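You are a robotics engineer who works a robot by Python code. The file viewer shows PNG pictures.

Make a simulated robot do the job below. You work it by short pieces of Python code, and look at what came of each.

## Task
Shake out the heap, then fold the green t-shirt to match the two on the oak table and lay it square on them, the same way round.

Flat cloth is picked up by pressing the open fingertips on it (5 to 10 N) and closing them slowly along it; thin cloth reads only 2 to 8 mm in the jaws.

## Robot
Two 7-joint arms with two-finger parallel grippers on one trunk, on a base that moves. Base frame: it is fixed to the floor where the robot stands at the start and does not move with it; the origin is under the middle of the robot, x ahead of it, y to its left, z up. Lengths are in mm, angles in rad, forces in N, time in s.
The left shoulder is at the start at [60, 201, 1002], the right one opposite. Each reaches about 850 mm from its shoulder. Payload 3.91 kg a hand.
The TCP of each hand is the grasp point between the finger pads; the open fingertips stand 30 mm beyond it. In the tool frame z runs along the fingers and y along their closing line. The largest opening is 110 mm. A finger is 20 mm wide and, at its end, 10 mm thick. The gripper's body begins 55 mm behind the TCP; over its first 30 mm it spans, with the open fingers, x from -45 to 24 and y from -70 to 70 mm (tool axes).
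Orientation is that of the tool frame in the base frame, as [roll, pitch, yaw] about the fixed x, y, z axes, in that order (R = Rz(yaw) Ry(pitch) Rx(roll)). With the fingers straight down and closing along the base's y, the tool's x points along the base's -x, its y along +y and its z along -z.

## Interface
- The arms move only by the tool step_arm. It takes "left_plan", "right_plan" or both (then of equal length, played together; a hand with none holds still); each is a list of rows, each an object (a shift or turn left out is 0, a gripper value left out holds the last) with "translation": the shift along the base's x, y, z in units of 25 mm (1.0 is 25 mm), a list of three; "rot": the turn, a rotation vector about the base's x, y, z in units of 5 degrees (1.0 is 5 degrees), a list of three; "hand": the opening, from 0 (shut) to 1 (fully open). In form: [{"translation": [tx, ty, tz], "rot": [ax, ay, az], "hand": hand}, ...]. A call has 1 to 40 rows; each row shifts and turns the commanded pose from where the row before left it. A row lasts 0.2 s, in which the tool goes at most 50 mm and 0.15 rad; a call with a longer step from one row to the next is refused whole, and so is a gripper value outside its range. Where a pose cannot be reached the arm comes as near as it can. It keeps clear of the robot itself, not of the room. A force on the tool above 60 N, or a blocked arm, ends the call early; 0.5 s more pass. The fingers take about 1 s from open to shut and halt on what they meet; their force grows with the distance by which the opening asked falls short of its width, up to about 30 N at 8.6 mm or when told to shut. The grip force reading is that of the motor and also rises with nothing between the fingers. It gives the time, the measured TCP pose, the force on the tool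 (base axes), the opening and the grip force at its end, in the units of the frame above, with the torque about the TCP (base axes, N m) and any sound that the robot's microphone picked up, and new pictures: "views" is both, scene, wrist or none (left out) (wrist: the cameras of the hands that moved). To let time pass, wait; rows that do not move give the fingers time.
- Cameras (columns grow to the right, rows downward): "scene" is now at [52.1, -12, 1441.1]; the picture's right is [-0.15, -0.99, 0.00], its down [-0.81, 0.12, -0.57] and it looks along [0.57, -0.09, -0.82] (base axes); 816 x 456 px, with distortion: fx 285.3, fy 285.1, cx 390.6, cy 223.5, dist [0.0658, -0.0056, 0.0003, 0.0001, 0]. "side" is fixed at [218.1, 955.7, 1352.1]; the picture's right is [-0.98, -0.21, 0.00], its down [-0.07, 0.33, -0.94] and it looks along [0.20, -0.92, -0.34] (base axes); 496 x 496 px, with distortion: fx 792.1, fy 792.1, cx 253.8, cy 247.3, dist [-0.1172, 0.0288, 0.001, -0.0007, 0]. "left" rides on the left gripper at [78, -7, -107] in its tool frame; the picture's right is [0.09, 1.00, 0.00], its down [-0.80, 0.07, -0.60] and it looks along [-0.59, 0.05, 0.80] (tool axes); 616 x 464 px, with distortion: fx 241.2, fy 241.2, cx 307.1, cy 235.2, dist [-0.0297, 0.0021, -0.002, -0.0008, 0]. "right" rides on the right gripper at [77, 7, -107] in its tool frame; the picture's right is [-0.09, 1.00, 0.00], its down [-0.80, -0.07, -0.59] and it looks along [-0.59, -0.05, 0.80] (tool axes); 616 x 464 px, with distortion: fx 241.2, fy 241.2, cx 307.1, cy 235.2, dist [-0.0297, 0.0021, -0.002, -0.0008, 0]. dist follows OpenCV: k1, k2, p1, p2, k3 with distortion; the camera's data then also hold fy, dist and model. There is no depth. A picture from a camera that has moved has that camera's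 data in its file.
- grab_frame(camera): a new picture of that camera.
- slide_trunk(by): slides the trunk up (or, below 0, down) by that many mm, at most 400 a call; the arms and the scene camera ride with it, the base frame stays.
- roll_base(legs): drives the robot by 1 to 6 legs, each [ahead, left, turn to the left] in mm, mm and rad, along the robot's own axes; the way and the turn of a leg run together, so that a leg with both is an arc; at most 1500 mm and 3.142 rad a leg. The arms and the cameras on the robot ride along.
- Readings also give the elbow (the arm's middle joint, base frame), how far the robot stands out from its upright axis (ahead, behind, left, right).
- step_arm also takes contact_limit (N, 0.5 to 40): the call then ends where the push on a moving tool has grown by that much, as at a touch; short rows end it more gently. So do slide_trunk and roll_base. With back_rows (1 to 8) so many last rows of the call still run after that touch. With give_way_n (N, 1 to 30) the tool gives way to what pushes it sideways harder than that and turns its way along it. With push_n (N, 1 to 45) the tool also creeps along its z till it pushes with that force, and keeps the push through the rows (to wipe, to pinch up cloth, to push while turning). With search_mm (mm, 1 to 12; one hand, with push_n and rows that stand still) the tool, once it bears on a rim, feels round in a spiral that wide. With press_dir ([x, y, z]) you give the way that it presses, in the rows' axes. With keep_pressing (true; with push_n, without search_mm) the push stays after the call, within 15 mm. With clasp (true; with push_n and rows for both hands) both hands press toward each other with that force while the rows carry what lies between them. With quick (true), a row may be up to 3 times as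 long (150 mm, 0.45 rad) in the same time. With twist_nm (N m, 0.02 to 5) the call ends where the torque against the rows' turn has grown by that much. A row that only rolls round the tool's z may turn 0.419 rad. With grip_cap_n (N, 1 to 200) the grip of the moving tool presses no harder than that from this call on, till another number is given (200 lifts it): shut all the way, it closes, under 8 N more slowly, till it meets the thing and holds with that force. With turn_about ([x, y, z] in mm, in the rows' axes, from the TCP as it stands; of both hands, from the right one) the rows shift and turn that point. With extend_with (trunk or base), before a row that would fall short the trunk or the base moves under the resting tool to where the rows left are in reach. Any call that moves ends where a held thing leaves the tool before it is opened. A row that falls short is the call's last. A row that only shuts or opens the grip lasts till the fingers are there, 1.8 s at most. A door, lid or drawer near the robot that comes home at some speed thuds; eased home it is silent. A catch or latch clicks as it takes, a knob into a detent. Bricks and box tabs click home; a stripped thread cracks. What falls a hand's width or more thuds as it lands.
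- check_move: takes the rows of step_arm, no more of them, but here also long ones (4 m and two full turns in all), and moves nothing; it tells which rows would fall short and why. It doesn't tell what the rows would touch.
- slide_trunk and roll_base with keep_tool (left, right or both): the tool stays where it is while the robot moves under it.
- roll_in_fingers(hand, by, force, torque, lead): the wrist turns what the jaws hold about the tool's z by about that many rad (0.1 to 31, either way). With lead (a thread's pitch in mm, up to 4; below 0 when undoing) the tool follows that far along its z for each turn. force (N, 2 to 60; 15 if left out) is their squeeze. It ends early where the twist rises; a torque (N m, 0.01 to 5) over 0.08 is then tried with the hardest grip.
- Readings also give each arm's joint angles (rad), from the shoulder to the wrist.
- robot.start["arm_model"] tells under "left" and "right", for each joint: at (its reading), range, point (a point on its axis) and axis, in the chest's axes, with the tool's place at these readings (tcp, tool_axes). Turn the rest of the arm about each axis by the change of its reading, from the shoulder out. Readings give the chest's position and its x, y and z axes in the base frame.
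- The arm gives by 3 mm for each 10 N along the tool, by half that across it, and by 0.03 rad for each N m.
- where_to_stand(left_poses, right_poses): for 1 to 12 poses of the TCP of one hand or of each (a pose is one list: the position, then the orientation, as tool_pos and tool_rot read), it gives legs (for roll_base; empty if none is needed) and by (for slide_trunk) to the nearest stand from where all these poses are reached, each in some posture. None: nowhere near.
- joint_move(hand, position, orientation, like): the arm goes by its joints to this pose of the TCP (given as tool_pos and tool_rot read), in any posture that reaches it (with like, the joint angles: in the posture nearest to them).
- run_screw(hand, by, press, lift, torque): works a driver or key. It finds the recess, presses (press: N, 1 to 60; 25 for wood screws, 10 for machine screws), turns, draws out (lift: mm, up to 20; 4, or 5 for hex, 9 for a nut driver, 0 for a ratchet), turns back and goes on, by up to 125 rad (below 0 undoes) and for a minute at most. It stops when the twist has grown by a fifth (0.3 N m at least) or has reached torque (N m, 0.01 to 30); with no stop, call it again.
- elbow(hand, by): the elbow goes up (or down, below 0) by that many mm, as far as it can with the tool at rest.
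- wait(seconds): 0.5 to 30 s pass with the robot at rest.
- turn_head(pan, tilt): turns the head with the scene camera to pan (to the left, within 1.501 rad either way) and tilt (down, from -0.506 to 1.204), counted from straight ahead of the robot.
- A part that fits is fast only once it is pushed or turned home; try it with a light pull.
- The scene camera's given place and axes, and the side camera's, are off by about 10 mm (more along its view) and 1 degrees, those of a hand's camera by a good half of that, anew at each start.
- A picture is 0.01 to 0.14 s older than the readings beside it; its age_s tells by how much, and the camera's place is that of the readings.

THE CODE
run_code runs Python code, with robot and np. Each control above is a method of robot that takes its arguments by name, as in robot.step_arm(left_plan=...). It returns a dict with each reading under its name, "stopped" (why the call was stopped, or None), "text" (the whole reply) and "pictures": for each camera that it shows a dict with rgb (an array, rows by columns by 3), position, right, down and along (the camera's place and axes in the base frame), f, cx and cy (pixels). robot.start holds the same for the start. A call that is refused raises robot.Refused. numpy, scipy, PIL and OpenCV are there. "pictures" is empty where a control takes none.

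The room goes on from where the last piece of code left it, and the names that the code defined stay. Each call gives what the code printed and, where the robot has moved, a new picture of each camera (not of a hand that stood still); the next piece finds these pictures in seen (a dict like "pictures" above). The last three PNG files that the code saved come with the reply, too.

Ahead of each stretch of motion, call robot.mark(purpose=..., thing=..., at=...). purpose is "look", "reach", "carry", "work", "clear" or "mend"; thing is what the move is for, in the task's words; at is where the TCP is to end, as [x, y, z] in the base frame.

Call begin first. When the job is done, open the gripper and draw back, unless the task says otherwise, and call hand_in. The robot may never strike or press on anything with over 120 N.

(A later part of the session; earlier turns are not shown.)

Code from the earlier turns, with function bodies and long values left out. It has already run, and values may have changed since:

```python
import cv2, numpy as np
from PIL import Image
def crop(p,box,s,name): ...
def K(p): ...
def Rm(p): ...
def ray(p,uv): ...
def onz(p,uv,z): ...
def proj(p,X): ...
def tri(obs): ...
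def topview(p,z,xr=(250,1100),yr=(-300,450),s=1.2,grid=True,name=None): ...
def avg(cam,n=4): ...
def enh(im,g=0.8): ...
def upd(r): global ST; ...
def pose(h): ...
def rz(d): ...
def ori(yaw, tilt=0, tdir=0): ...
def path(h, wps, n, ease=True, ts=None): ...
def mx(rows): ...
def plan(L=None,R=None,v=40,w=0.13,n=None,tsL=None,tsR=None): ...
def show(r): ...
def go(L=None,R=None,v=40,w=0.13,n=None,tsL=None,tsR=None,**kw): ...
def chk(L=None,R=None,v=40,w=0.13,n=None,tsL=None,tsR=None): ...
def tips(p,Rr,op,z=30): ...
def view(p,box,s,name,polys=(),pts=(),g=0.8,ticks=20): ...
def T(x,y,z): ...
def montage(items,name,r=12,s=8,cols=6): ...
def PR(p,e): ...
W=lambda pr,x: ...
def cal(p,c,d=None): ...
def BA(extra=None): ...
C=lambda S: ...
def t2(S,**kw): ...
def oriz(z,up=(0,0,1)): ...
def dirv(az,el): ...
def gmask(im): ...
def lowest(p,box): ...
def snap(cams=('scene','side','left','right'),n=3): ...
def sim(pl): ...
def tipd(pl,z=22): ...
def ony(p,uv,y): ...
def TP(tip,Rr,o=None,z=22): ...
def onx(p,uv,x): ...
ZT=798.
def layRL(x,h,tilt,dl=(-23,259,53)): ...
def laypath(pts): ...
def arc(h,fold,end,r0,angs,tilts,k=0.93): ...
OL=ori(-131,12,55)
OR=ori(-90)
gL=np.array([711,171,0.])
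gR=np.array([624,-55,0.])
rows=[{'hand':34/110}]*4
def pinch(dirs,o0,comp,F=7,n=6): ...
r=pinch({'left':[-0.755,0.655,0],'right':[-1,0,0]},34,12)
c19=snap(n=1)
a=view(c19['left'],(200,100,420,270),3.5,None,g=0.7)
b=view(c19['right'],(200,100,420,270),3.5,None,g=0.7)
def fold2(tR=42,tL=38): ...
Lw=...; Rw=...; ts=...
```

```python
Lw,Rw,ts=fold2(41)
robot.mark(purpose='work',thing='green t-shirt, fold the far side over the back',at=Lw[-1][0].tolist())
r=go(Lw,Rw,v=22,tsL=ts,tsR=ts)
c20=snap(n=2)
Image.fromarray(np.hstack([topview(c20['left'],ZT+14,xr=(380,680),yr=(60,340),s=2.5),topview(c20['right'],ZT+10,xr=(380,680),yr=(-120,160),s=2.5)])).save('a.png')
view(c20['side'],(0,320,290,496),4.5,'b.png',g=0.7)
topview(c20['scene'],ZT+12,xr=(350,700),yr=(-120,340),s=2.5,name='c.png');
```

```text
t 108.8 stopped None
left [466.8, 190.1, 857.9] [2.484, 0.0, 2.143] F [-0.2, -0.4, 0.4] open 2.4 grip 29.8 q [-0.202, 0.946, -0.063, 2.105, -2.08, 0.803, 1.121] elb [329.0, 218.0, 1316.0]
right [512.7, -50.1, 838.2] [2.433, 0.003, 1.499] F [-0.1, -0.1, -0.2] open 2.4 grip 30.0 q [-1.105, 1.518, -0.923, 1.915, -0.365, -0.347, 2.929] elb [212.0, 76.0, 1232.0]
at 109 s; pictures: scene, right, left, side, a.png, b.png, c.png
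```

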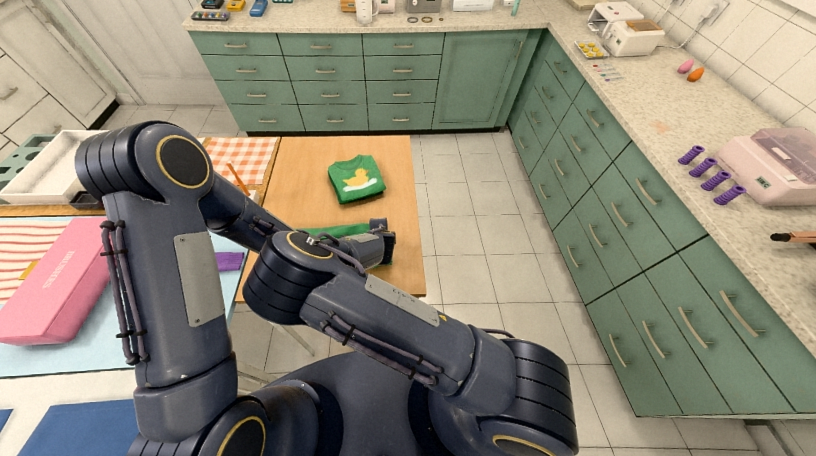

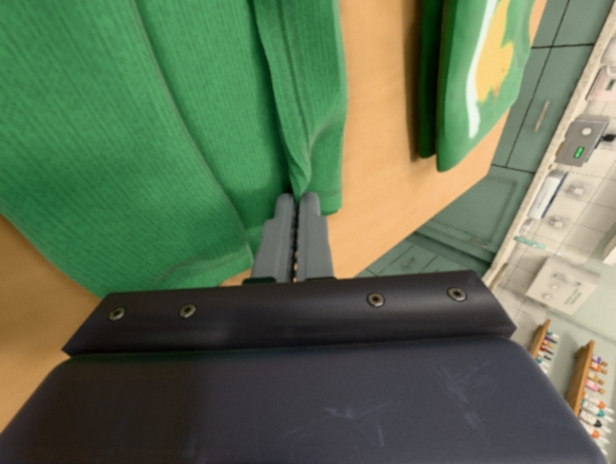

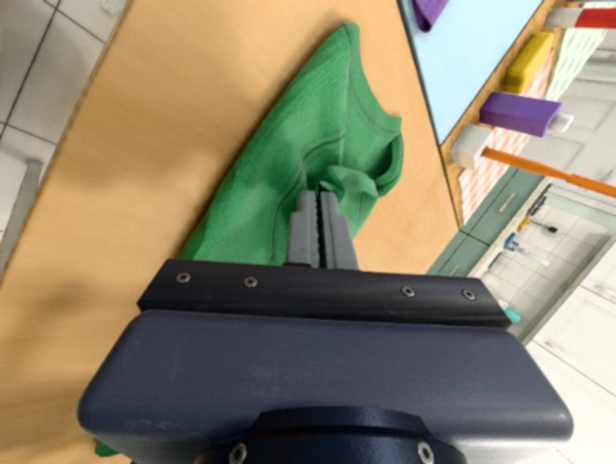

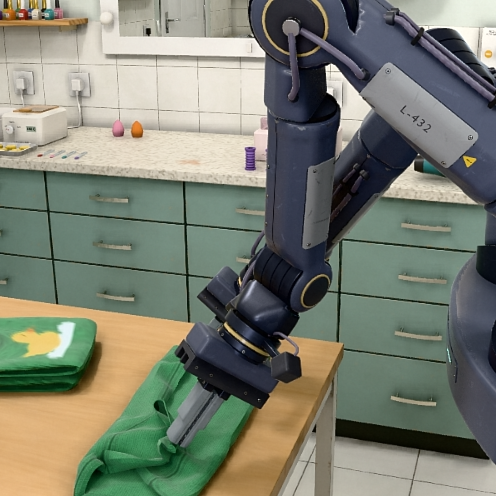

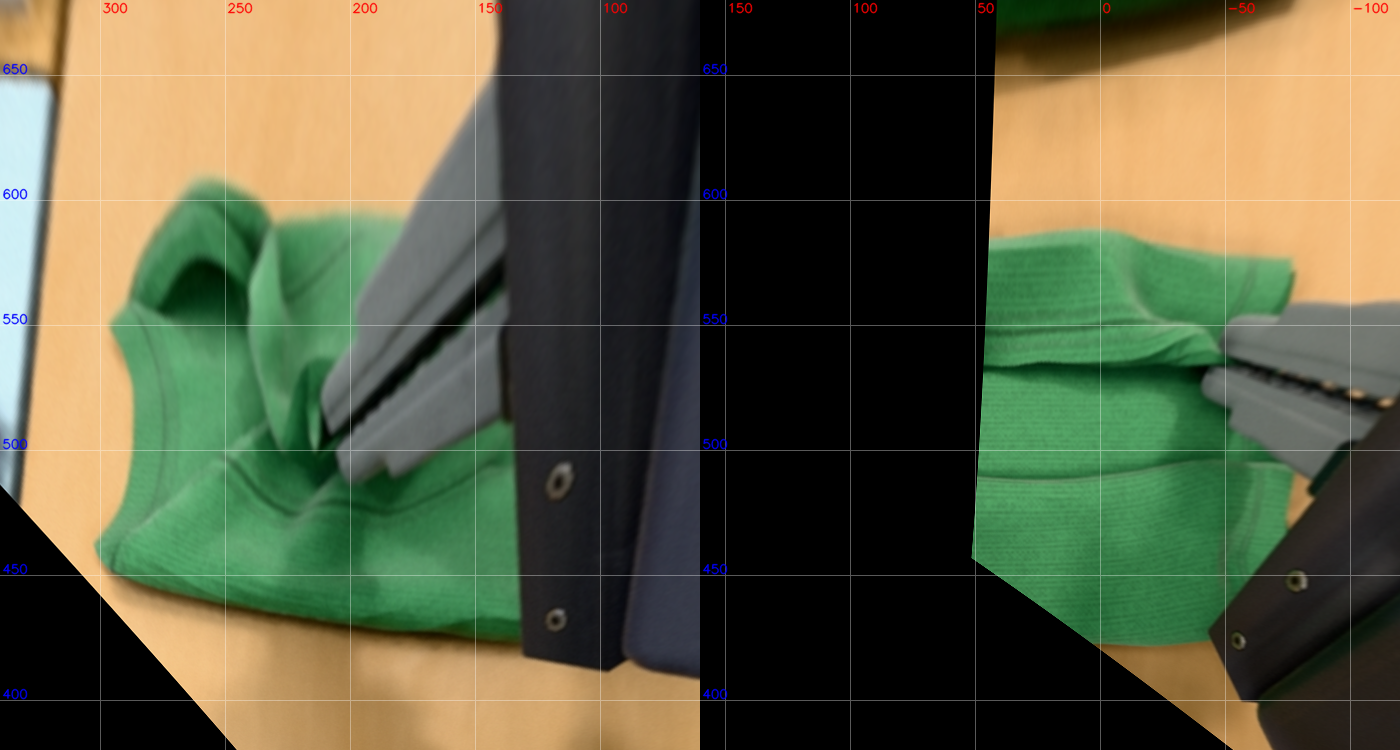

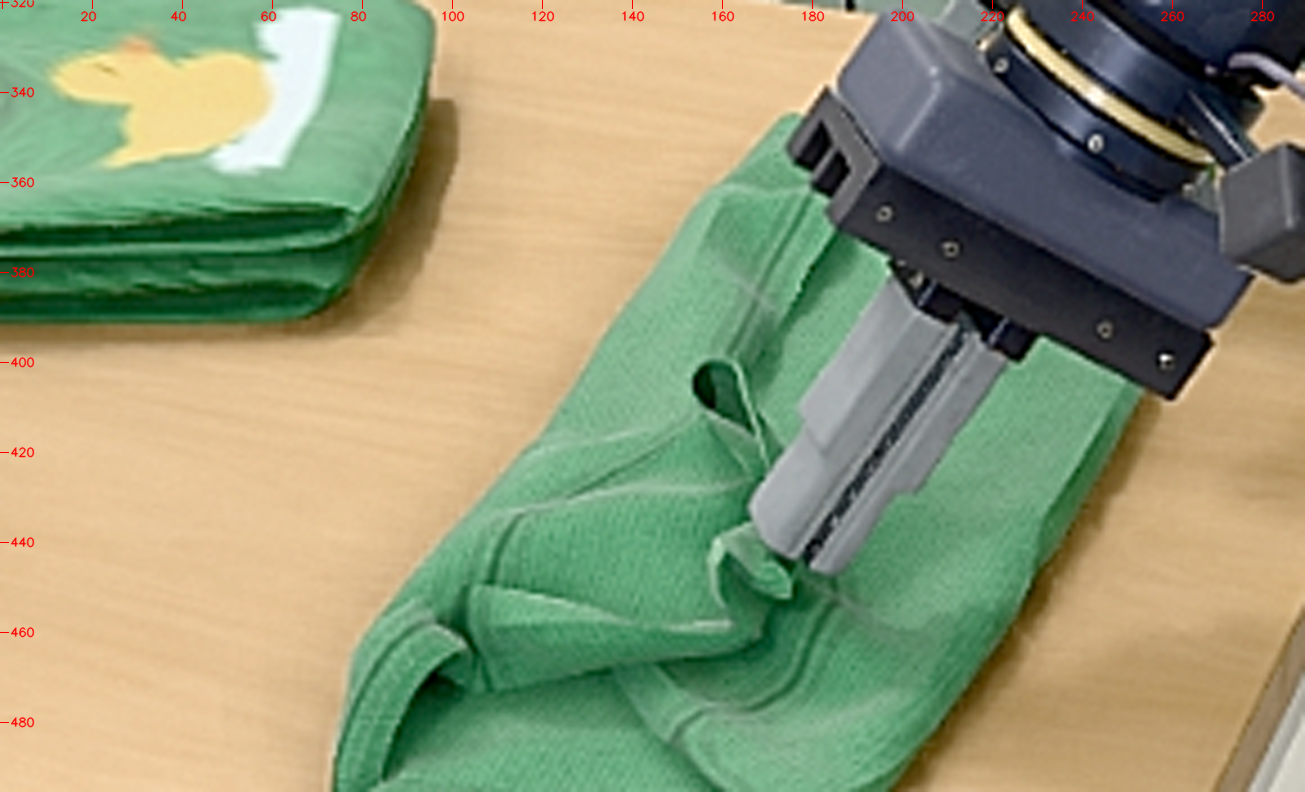

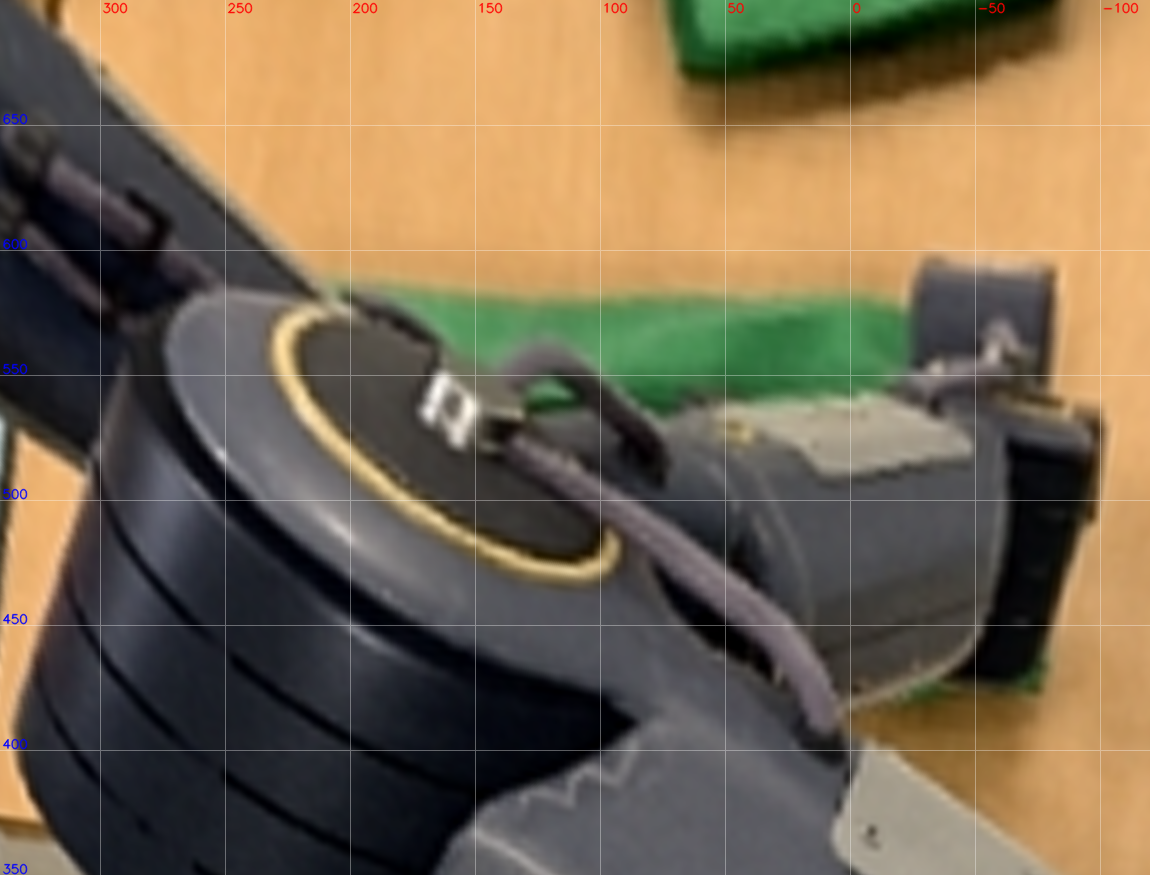

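```python
Lw=[TP([467,206,836],ori(-60,36,30),0,z=30)]
Rw=[TP([518,-53,819],ori(-88,30,2),0,z=30)]
r=chk(Lw,Rw,n=5)
if 'every row' in r['text']:
    robot.mark(purpose='work',thing='green t-shirt, tighten the far flap',at=Lw[-1][0].tolist())
    r=go(Lw,Rw,n=5)
    c21=snap(n=2)
    Image.fromarray(np.hstack([topview(c21['left'],ZT+14,xr=(380,680),yr=(60,340),s=2.5),topview(c21['right'],ZT+10,xr=(380,680),yr=(-120,160),s=2.5)])).save('a.png')
    view(c21['side'],(0,320,290,496),4.5,'b.png',g=0.7)
```

```text
5 rows: every row is in reach
t 110.4 stopped None
left [451.6, 197.3, 860.9] [2.51, -0.005, 2.098] F [0.0, -0.3, 0.0] open 2.4 grip 29.8 q [-0.176, 0.904, -0.066, 2.169, -2.145, 0.777, 1.122] elb [321.0, 229.0, 1324.0]
right [502.6, -53.8, 844.0] [2.616, 0.0, 1.607] F [0.2, -0.1, -0.4] open 2.4 grip 30.0 q [-0.874, 1.232, -0.712, 1.904, -0.56, -0.192, 2.69] elb [265.0, -10.0, 1300.0]
at 111 s; pictures: scene, right, left, side, a.png, b.png
```

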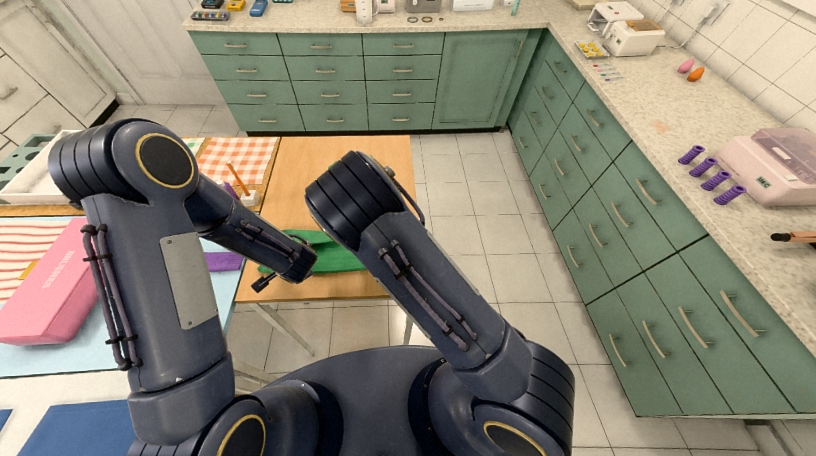

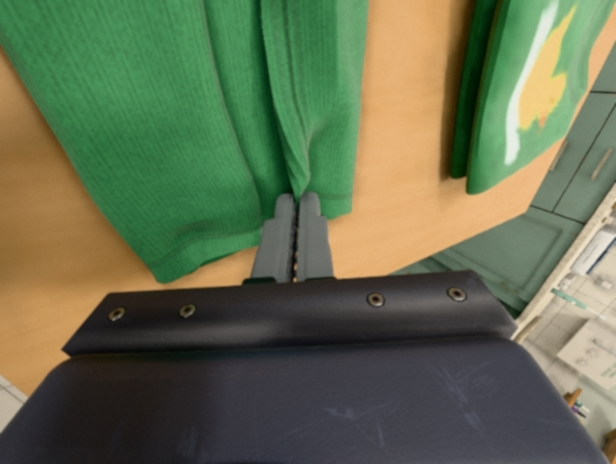

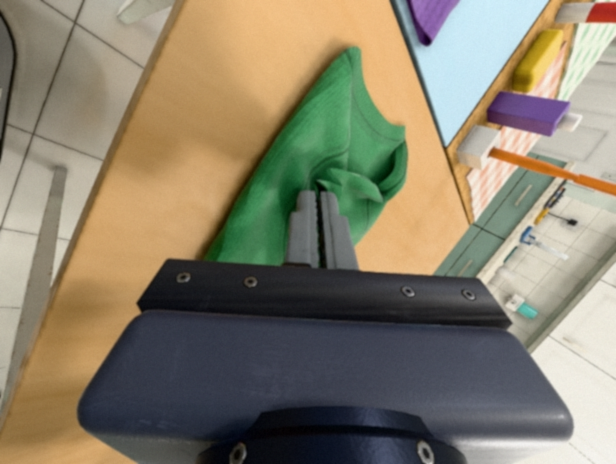

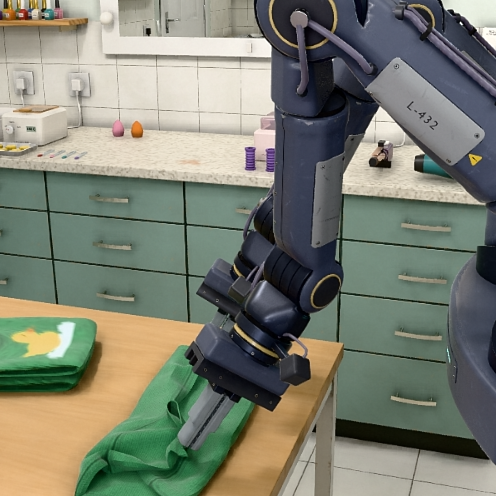

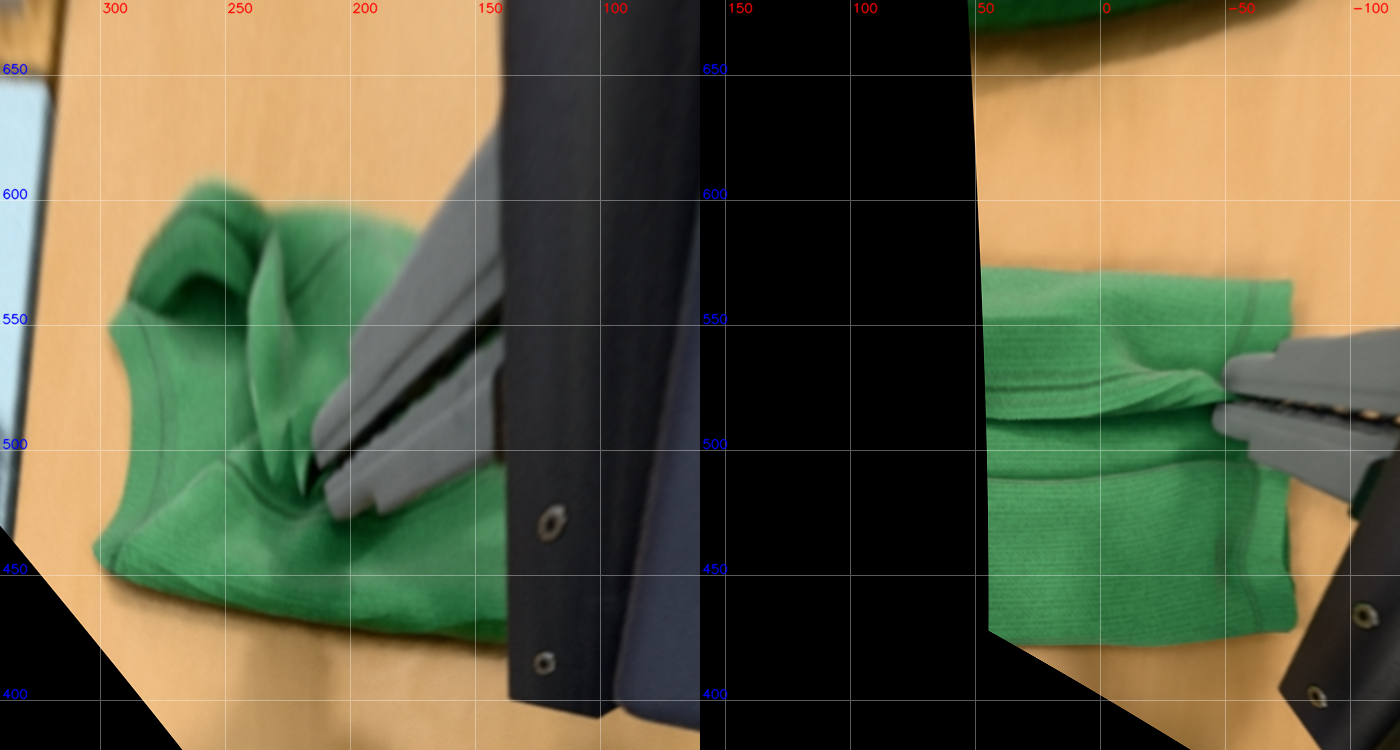

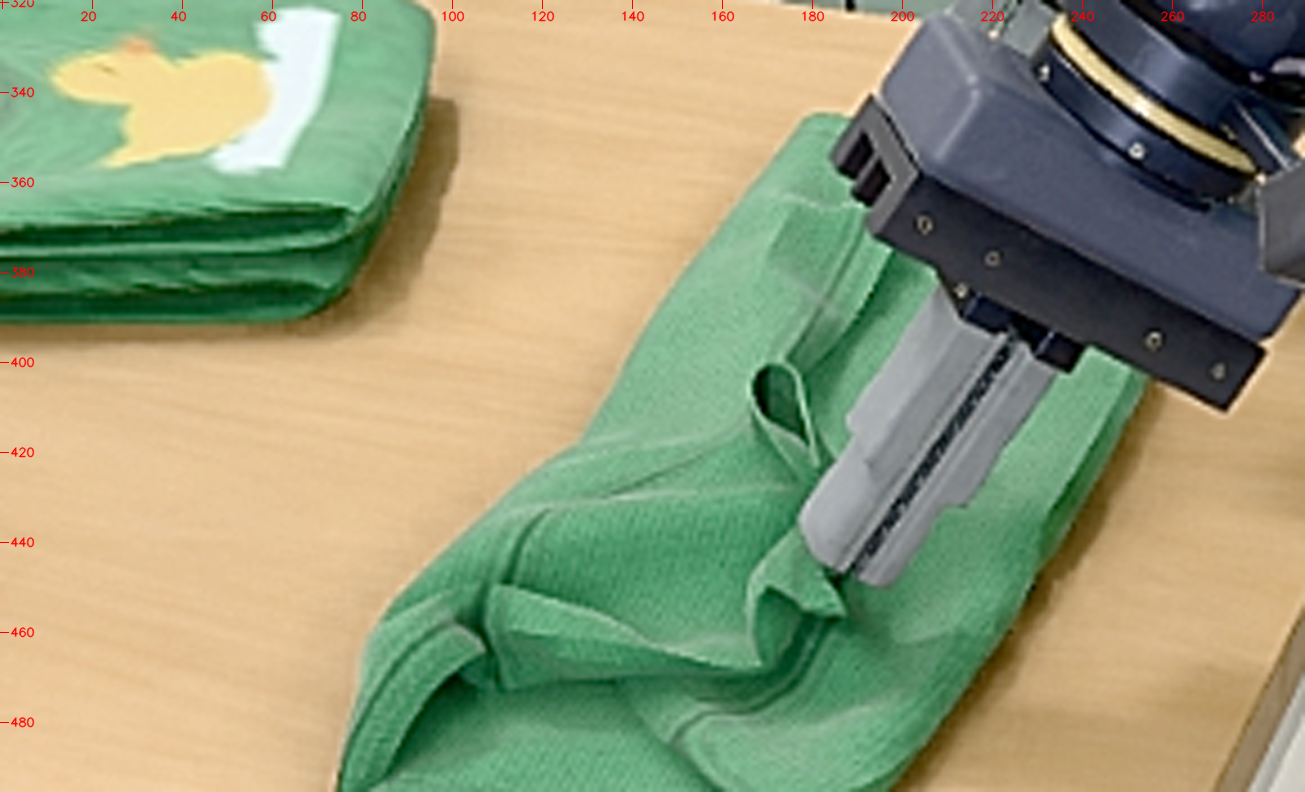

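```python
Lw=[TP([470,196,866],ori(-52,30,38),0,z=30),TP([458,186,855],ori(-46,33,44),0,z=30),TP([456,184,838],ori(-44,36,46),0,z=30)]
Rw=[TP([524,-53,819],ori(-85,28,5),0,z=30)]
r=chk(Lw,Rw,n=8)
if 'every row' in r['text']:
    robot.mark(purpose='work',thing='green t-shirt, lay the far sleeve flat',at=Lw[-1][0].tolist())
    r=go(Lw,Rw,n=8)
    c21=snap(n=2)
    Image.fromarray(np.hstack([topview(c21['left'],ZT+14,xr=(380,680),yr=(60,340),s=2.5),topview(c21['right'],ZT+10,xr=(380,680),yr=(-120,160),s=2.5)])).save('a.png')
    view(c21['side'],(0,320,290,496),4.5,'b.png',g=0.7)
```

```text
8 rows: every row is in reach
t 112.6 stopped None
left [443.8, 171.1, 862.1] [2.511, 0.005, 2.372] F [-0.3, 0.0, 0.2] open 2.4 grip 29.9 q [-0.319, 0.965, -0.059, 2.08, -1.768, 0.841, 1.166] elb [324.0, 185.0, 1322.0]
right [509.1, -53.9, 845.4] [2.655, 0.002, 1.655] F [0.1, 0.2, -0.4] open 2.4 grip 29.8 q [-0.773, 1.166, -0.616, 1.868, -0.536, -0.115, 2.522] elb [282.0, -43.0, 1311.0]
at 113 s; pictures: scene, right, left, side, a.png, b.png
```

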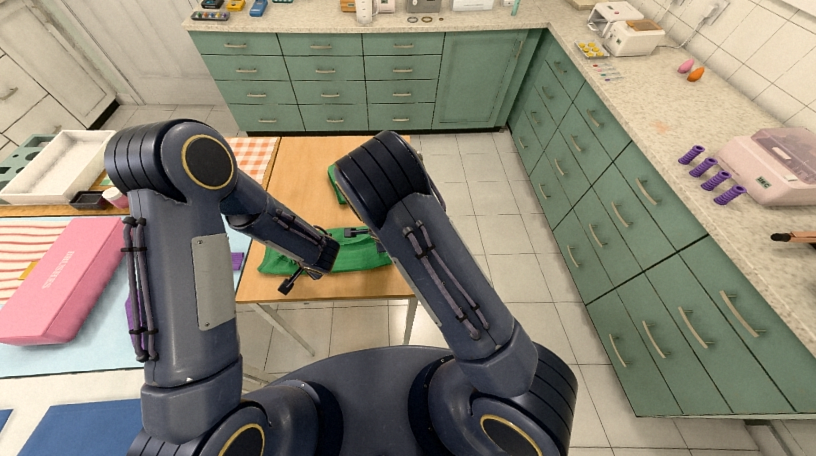

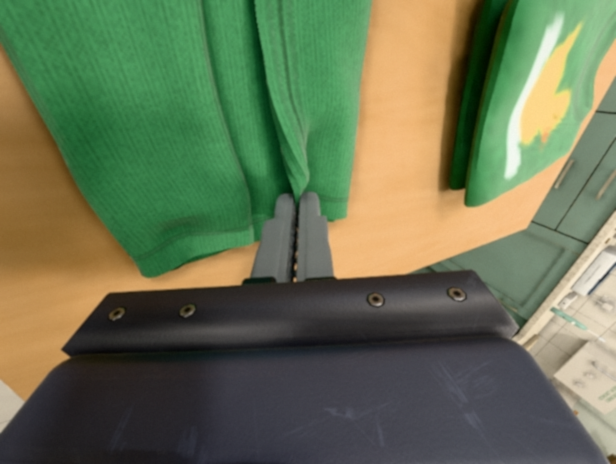

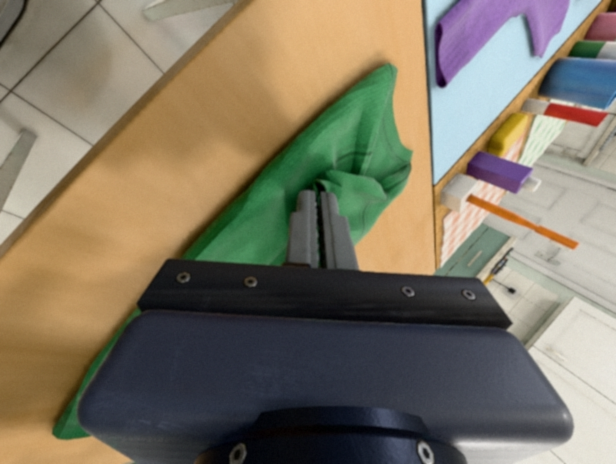

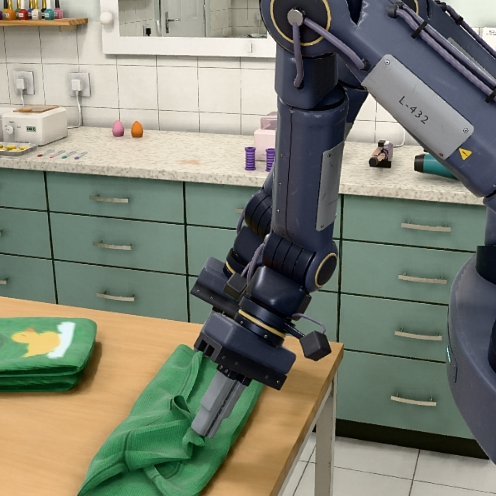

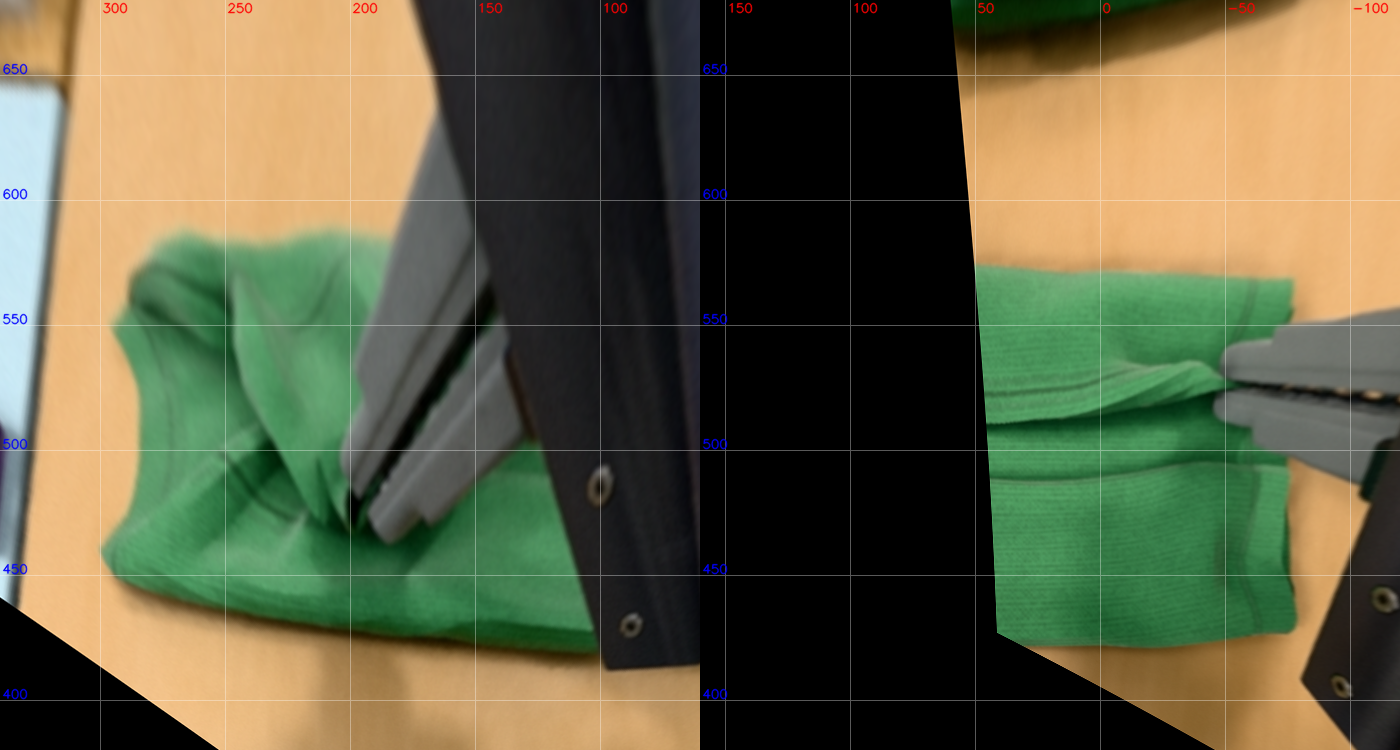

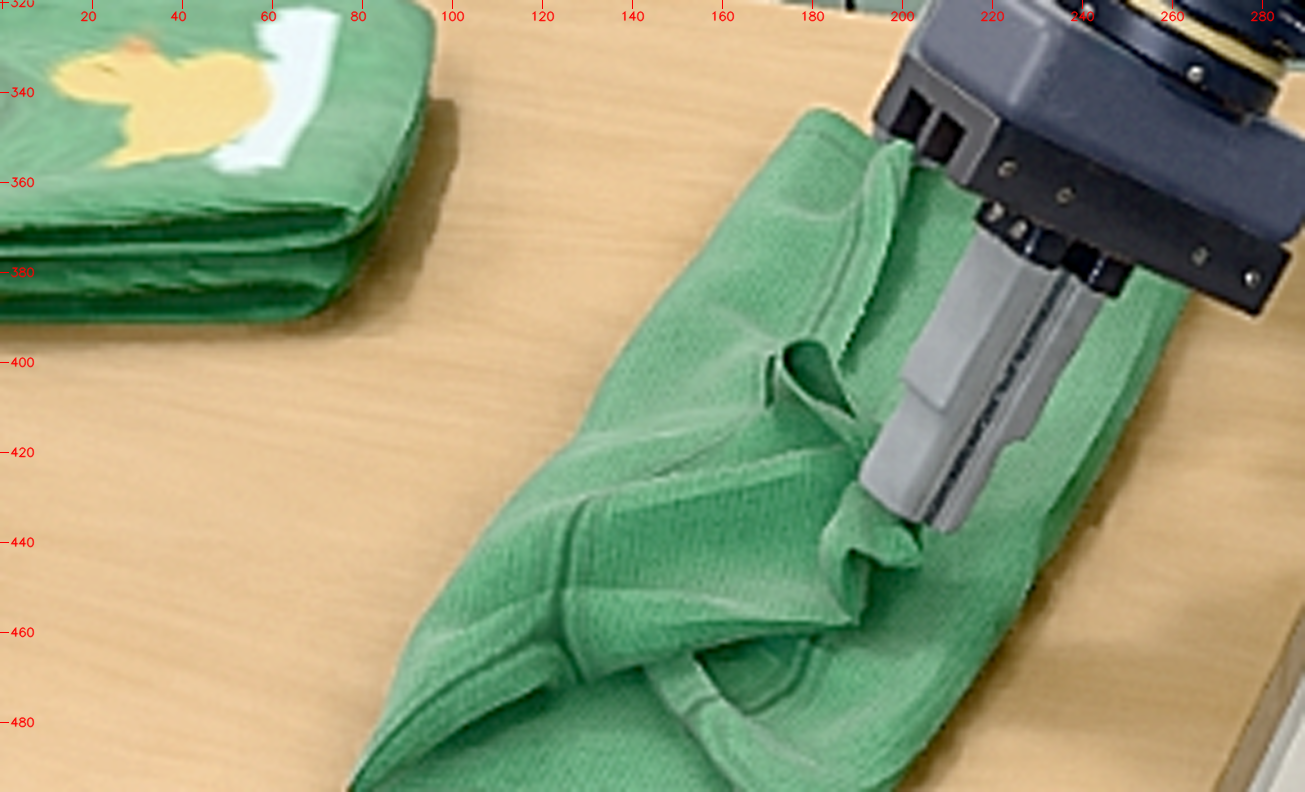

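```python
pL,RL=pose('left');pR,RR=pose('right')
Lw=[(W((pL,RL),[0,0,-28]),RL,24),TP([440,160,915],ori(-30,15,46),40,z=30)]
Rw=[(W((pR,RR),[0,0,-28]),RR,24),TP([470,-75,900],ori(-30,10,0),40,z=30)]
ts=[.35,1]
r=chk(Lw,Rw,v=22,tsL=ts,tsR=ts)
if 'every row' in r['text']:
    robot.mark(purpose='clear',thing='green t-shirt, far side',at=Lw[-1][0].tolist())
    r=upd(robot.step_arm(left_plan=[{'hand':24/110}],right_plan=[{'hand':24/110}]))
    r=go(Lw,Rw,v=22,tsL=ts,tsR=ts)
    c22=snap(n=2)
    Image.fromarray(np.hstack([topview(c22['left'],ZT+14,xr=(380,680),yr=(60,340),s=2.5),topview(c22['right'],ZT+10,xr=(380,680),yr=(-120,160),s=2.5)])).save('a.png')
    view(c22['side'],(0,320,290,496),4.5,'b.png',g=0.7)
```

```text
15 rows: every row is in reach
t 116.9 stopped None
left [434.2, 153.8, 943.5] [2.887, 0.063, 2.609] F [-0.2, -0.3, -0.1] open 40.4 grip 0.0 q [-0.129, 0.634, 0.169, 2.016, -1.068, 0.782, 0.6] elb [258.0, 270.0, 1376.0]
right [464.8, -75.1, 929.7] [3.049, 0.148, 2.615] F [-0.2, 0.2, -0.3] open 40.4 grip 0.1 q [-0.265, 0.752, 0.08, 1.864, -0.81, 0.62, 1.503] elb [283.0, -228.9, 1364.0]
at 117 s; pictures: scene, right, left, side, a.png, b.png
```

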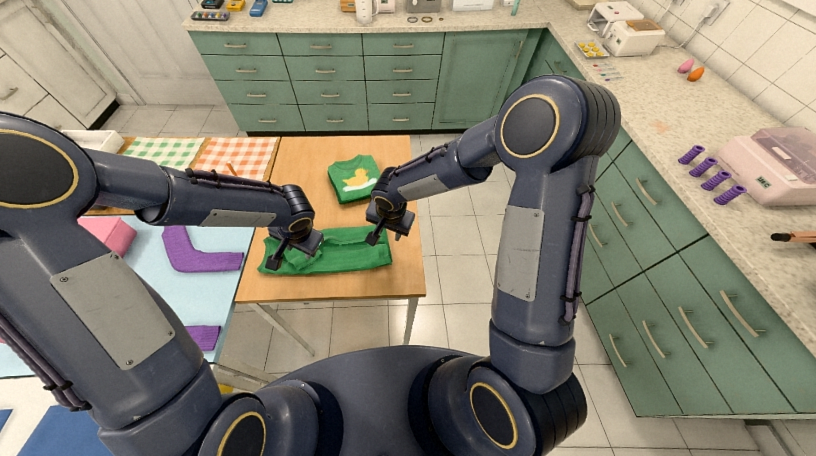

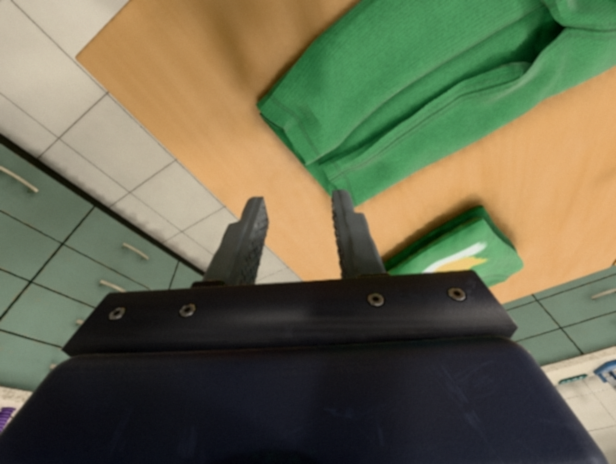

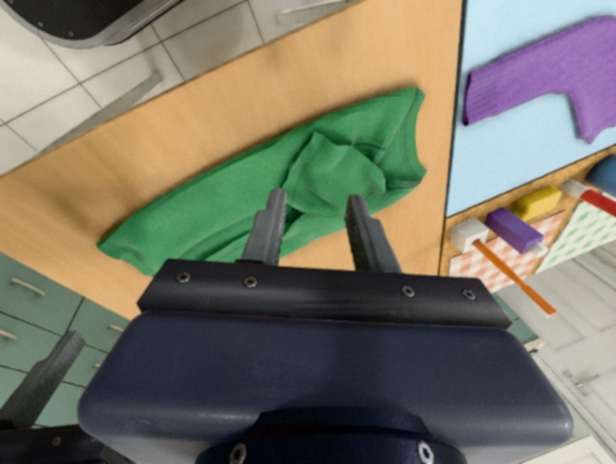

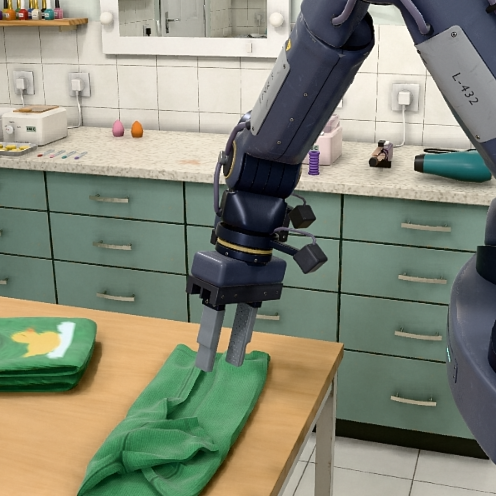

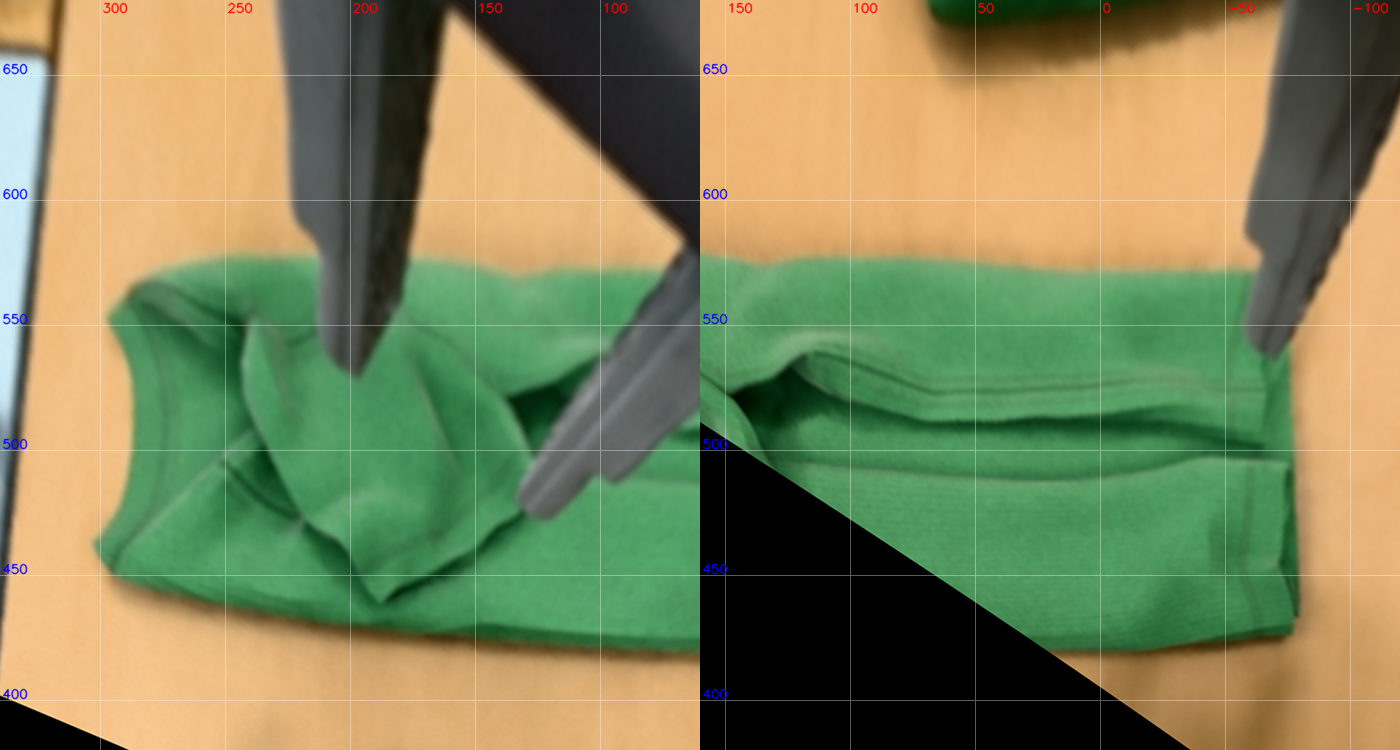

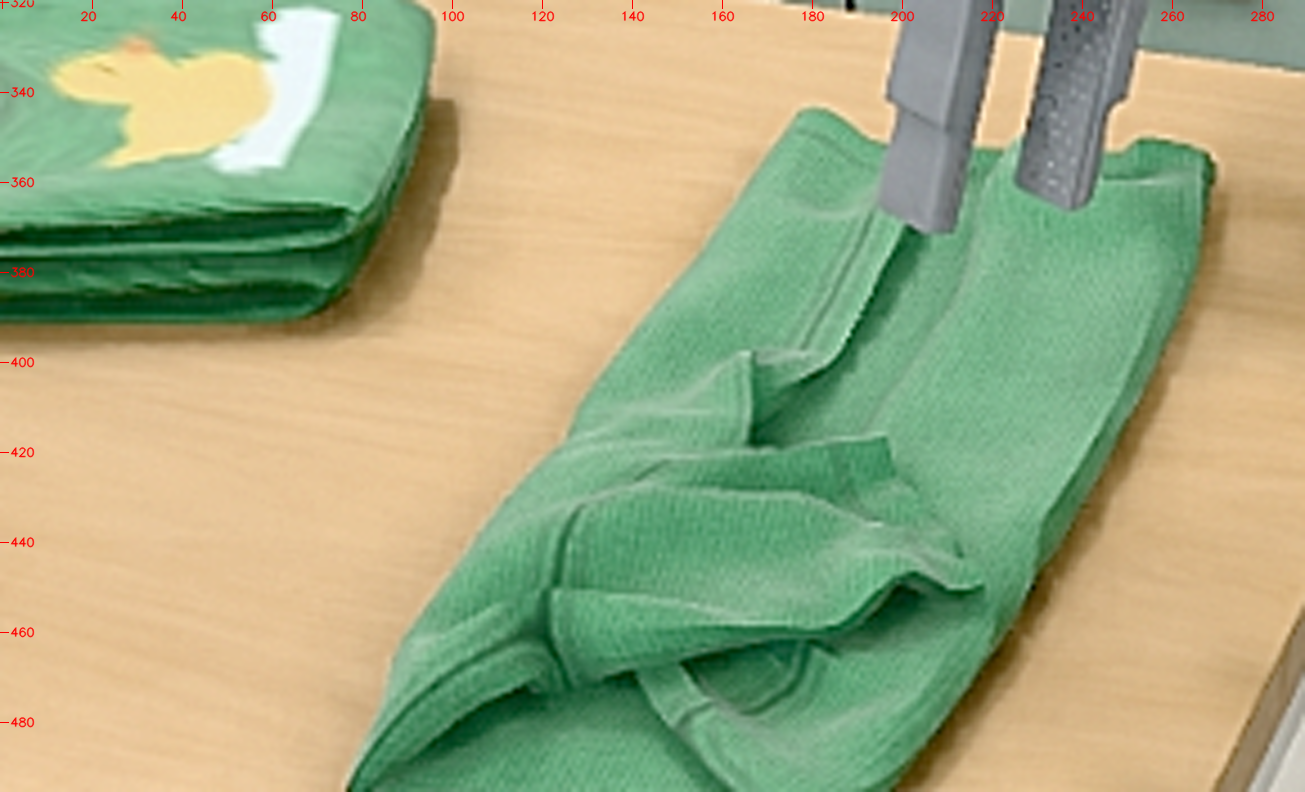

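```python
view(c22['left'],(250,70,450,260),5.5,'a.png',g=0.7)
view(c22['right'],(240,0,616,220),3.5,'b.png',g=0.7)
print('cuff top',t2(c22,side=(217,450),left=(318,131)),'arch',t2(c22,side=(166,398),right=(528,64)),'sh seam',t2(c22,side=(122,452),left=(386,189)))
print('cuff under',t2(c22,side=(196,417),left=(284,186)))
```

```text
cuff top (array([435.2, 190.8, 821.6]), [1.4, 1.4]) arch (array([520.7, 107.1, 829.5]), [2.0, 2.0]) sh seam (array([531.2, 235.4, 833. ]), [0.5, 0.5])
cuff under (array([472. , 136.2, 825.1]), [3.1, 3.1])
at 117 s; pictures: a.png, b.png
```

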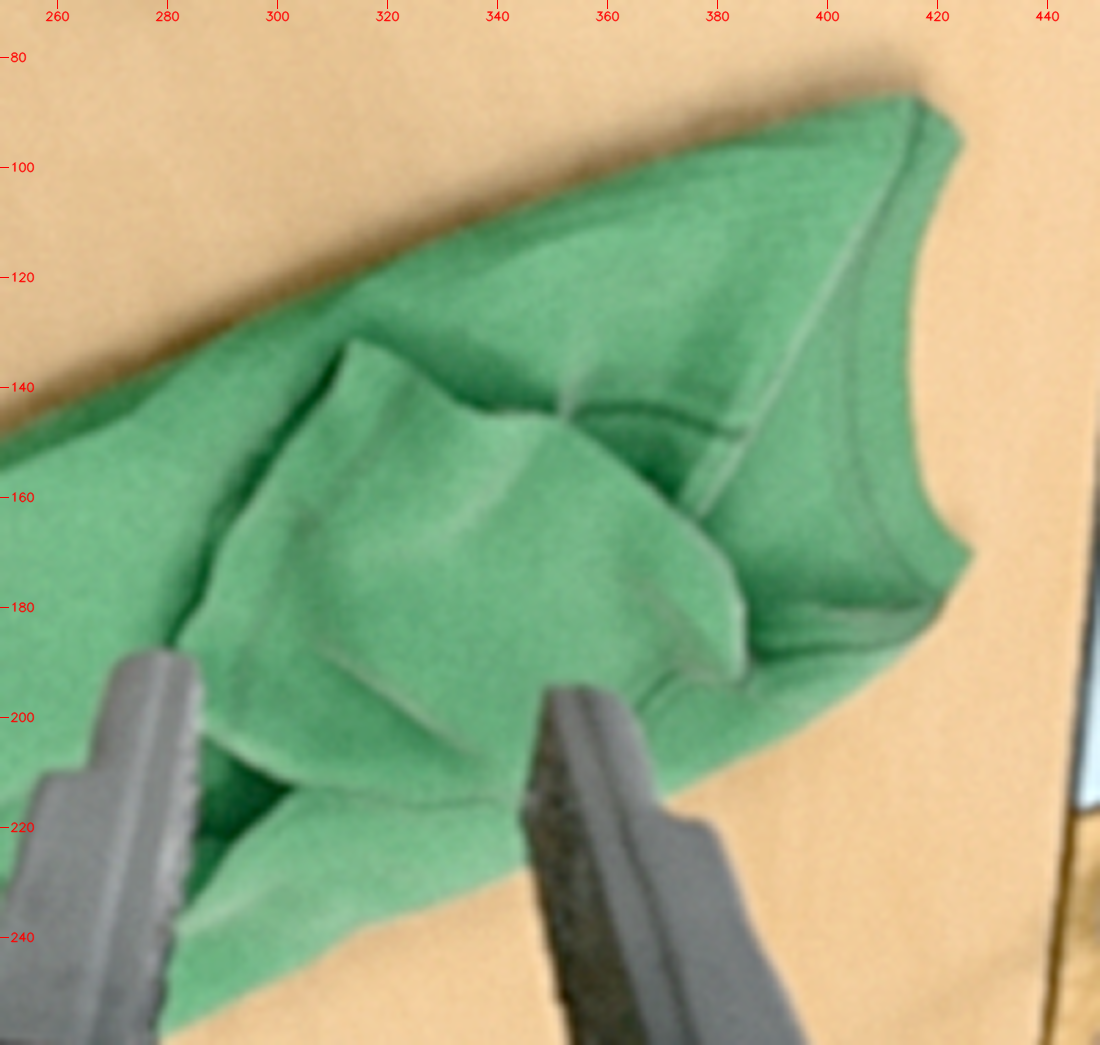

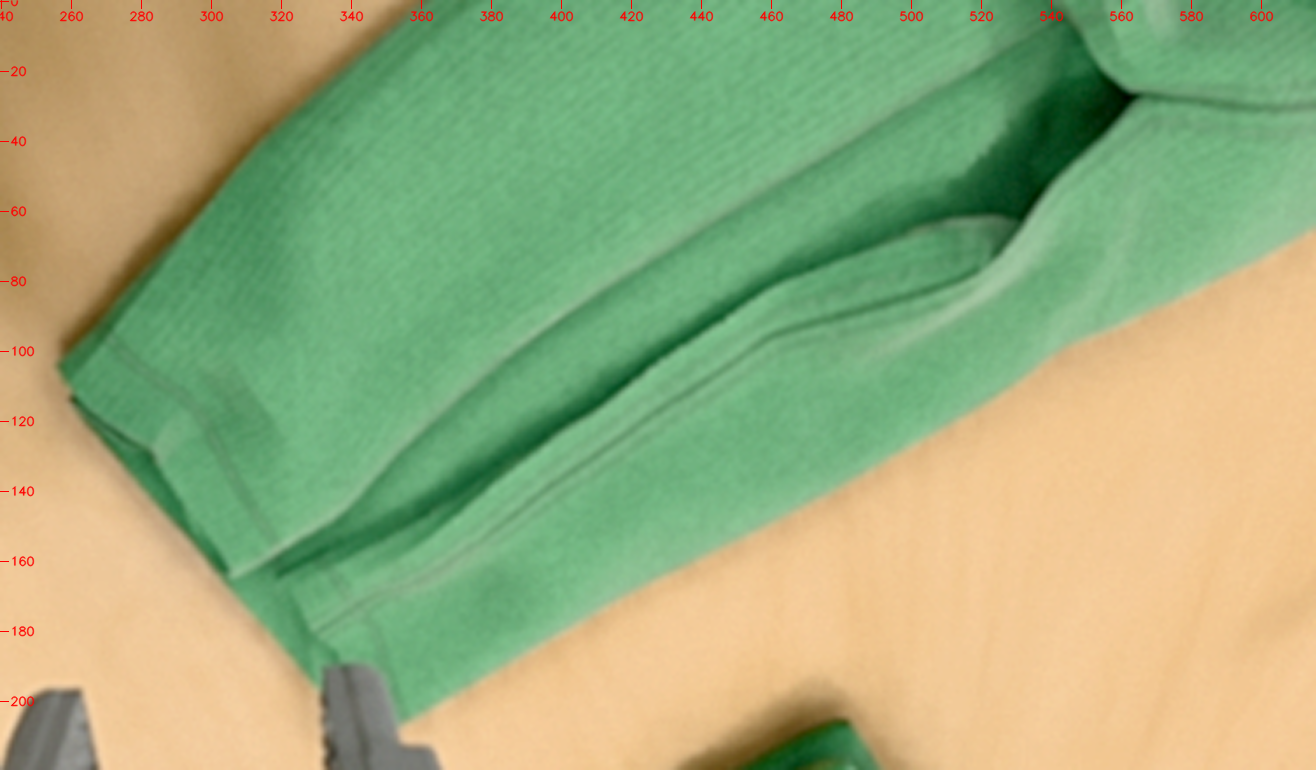

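```python
OLp=ori(-128); ORh=ori(-2,5,0)
Lw=[TP([490,180,900],ori(-80,6,46),50,z=30),TP([515,186,848],OLp,50,z=30)]
Rw=[TP([447,-64,880],ORh,38,z=30)]
r=chk(Lw,Rw,v=25)
if 'every row' in r['text']:
    robot.mark(purpose='work',thing='green t-shirt, pat the sleeves flat',at=[515,186,845])
    r=go(Lw,Rw,v=25)
    r=go([TP([515,186,806],OLp,50,z=30)],n=8,contact_limit=8)
    c23=snap(('side','left'),n=1)
    view(c23['side'],(0,320,290,496),4.5,'b.png',g=0.7)
```

```text
17 rows: every row is in reach
t 120.5 stopped None
left [515.3, 186.4, 878.4] [-3.142, -0.003, 0.902] F [-0.3, -0.2, 0.3] open 50.4 grip 0.0 q [0.339, 0.955, 0.524, 1.599, -1.021, 0.962, -1.513] elb [320.0, 354.0, 1263.0]
right [444.1, -63.4, 909.5] [-3.14, 0.082, 3.101] F [0.1, 0.0, -0.3] open 37.4 grip 0.0 q [-0.194, 0.82, 0.195, 1.857, -0.846, 0.702, 1.079] elb [303.0, -236.0, 1345.0]
t 122.7 stopped None
left [515.1, 186.4, 837.6] [3.138, 0.005, 0.911] F [-0.3, 0.2, 4.9] open 50.5 grip 0.1 q [0.342, 1.038, 0.475, 1.578, -1.066, 0.888, -1.487] elb [334.0, 352.0, 1240.0]
right [443.9, -63.4, 909.8] [3.142, 0.084, 3.1] F [-0.1, -0.1, 0.0] open 37.4 grip 0.1 q [-0.194, 0.82, 0.195, 1.857, -0.846, 0.702, 1.08] elb [303.0, -236.0, 1345.0]
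at 123 s; pictures: scene, right, left, side, b.png
```

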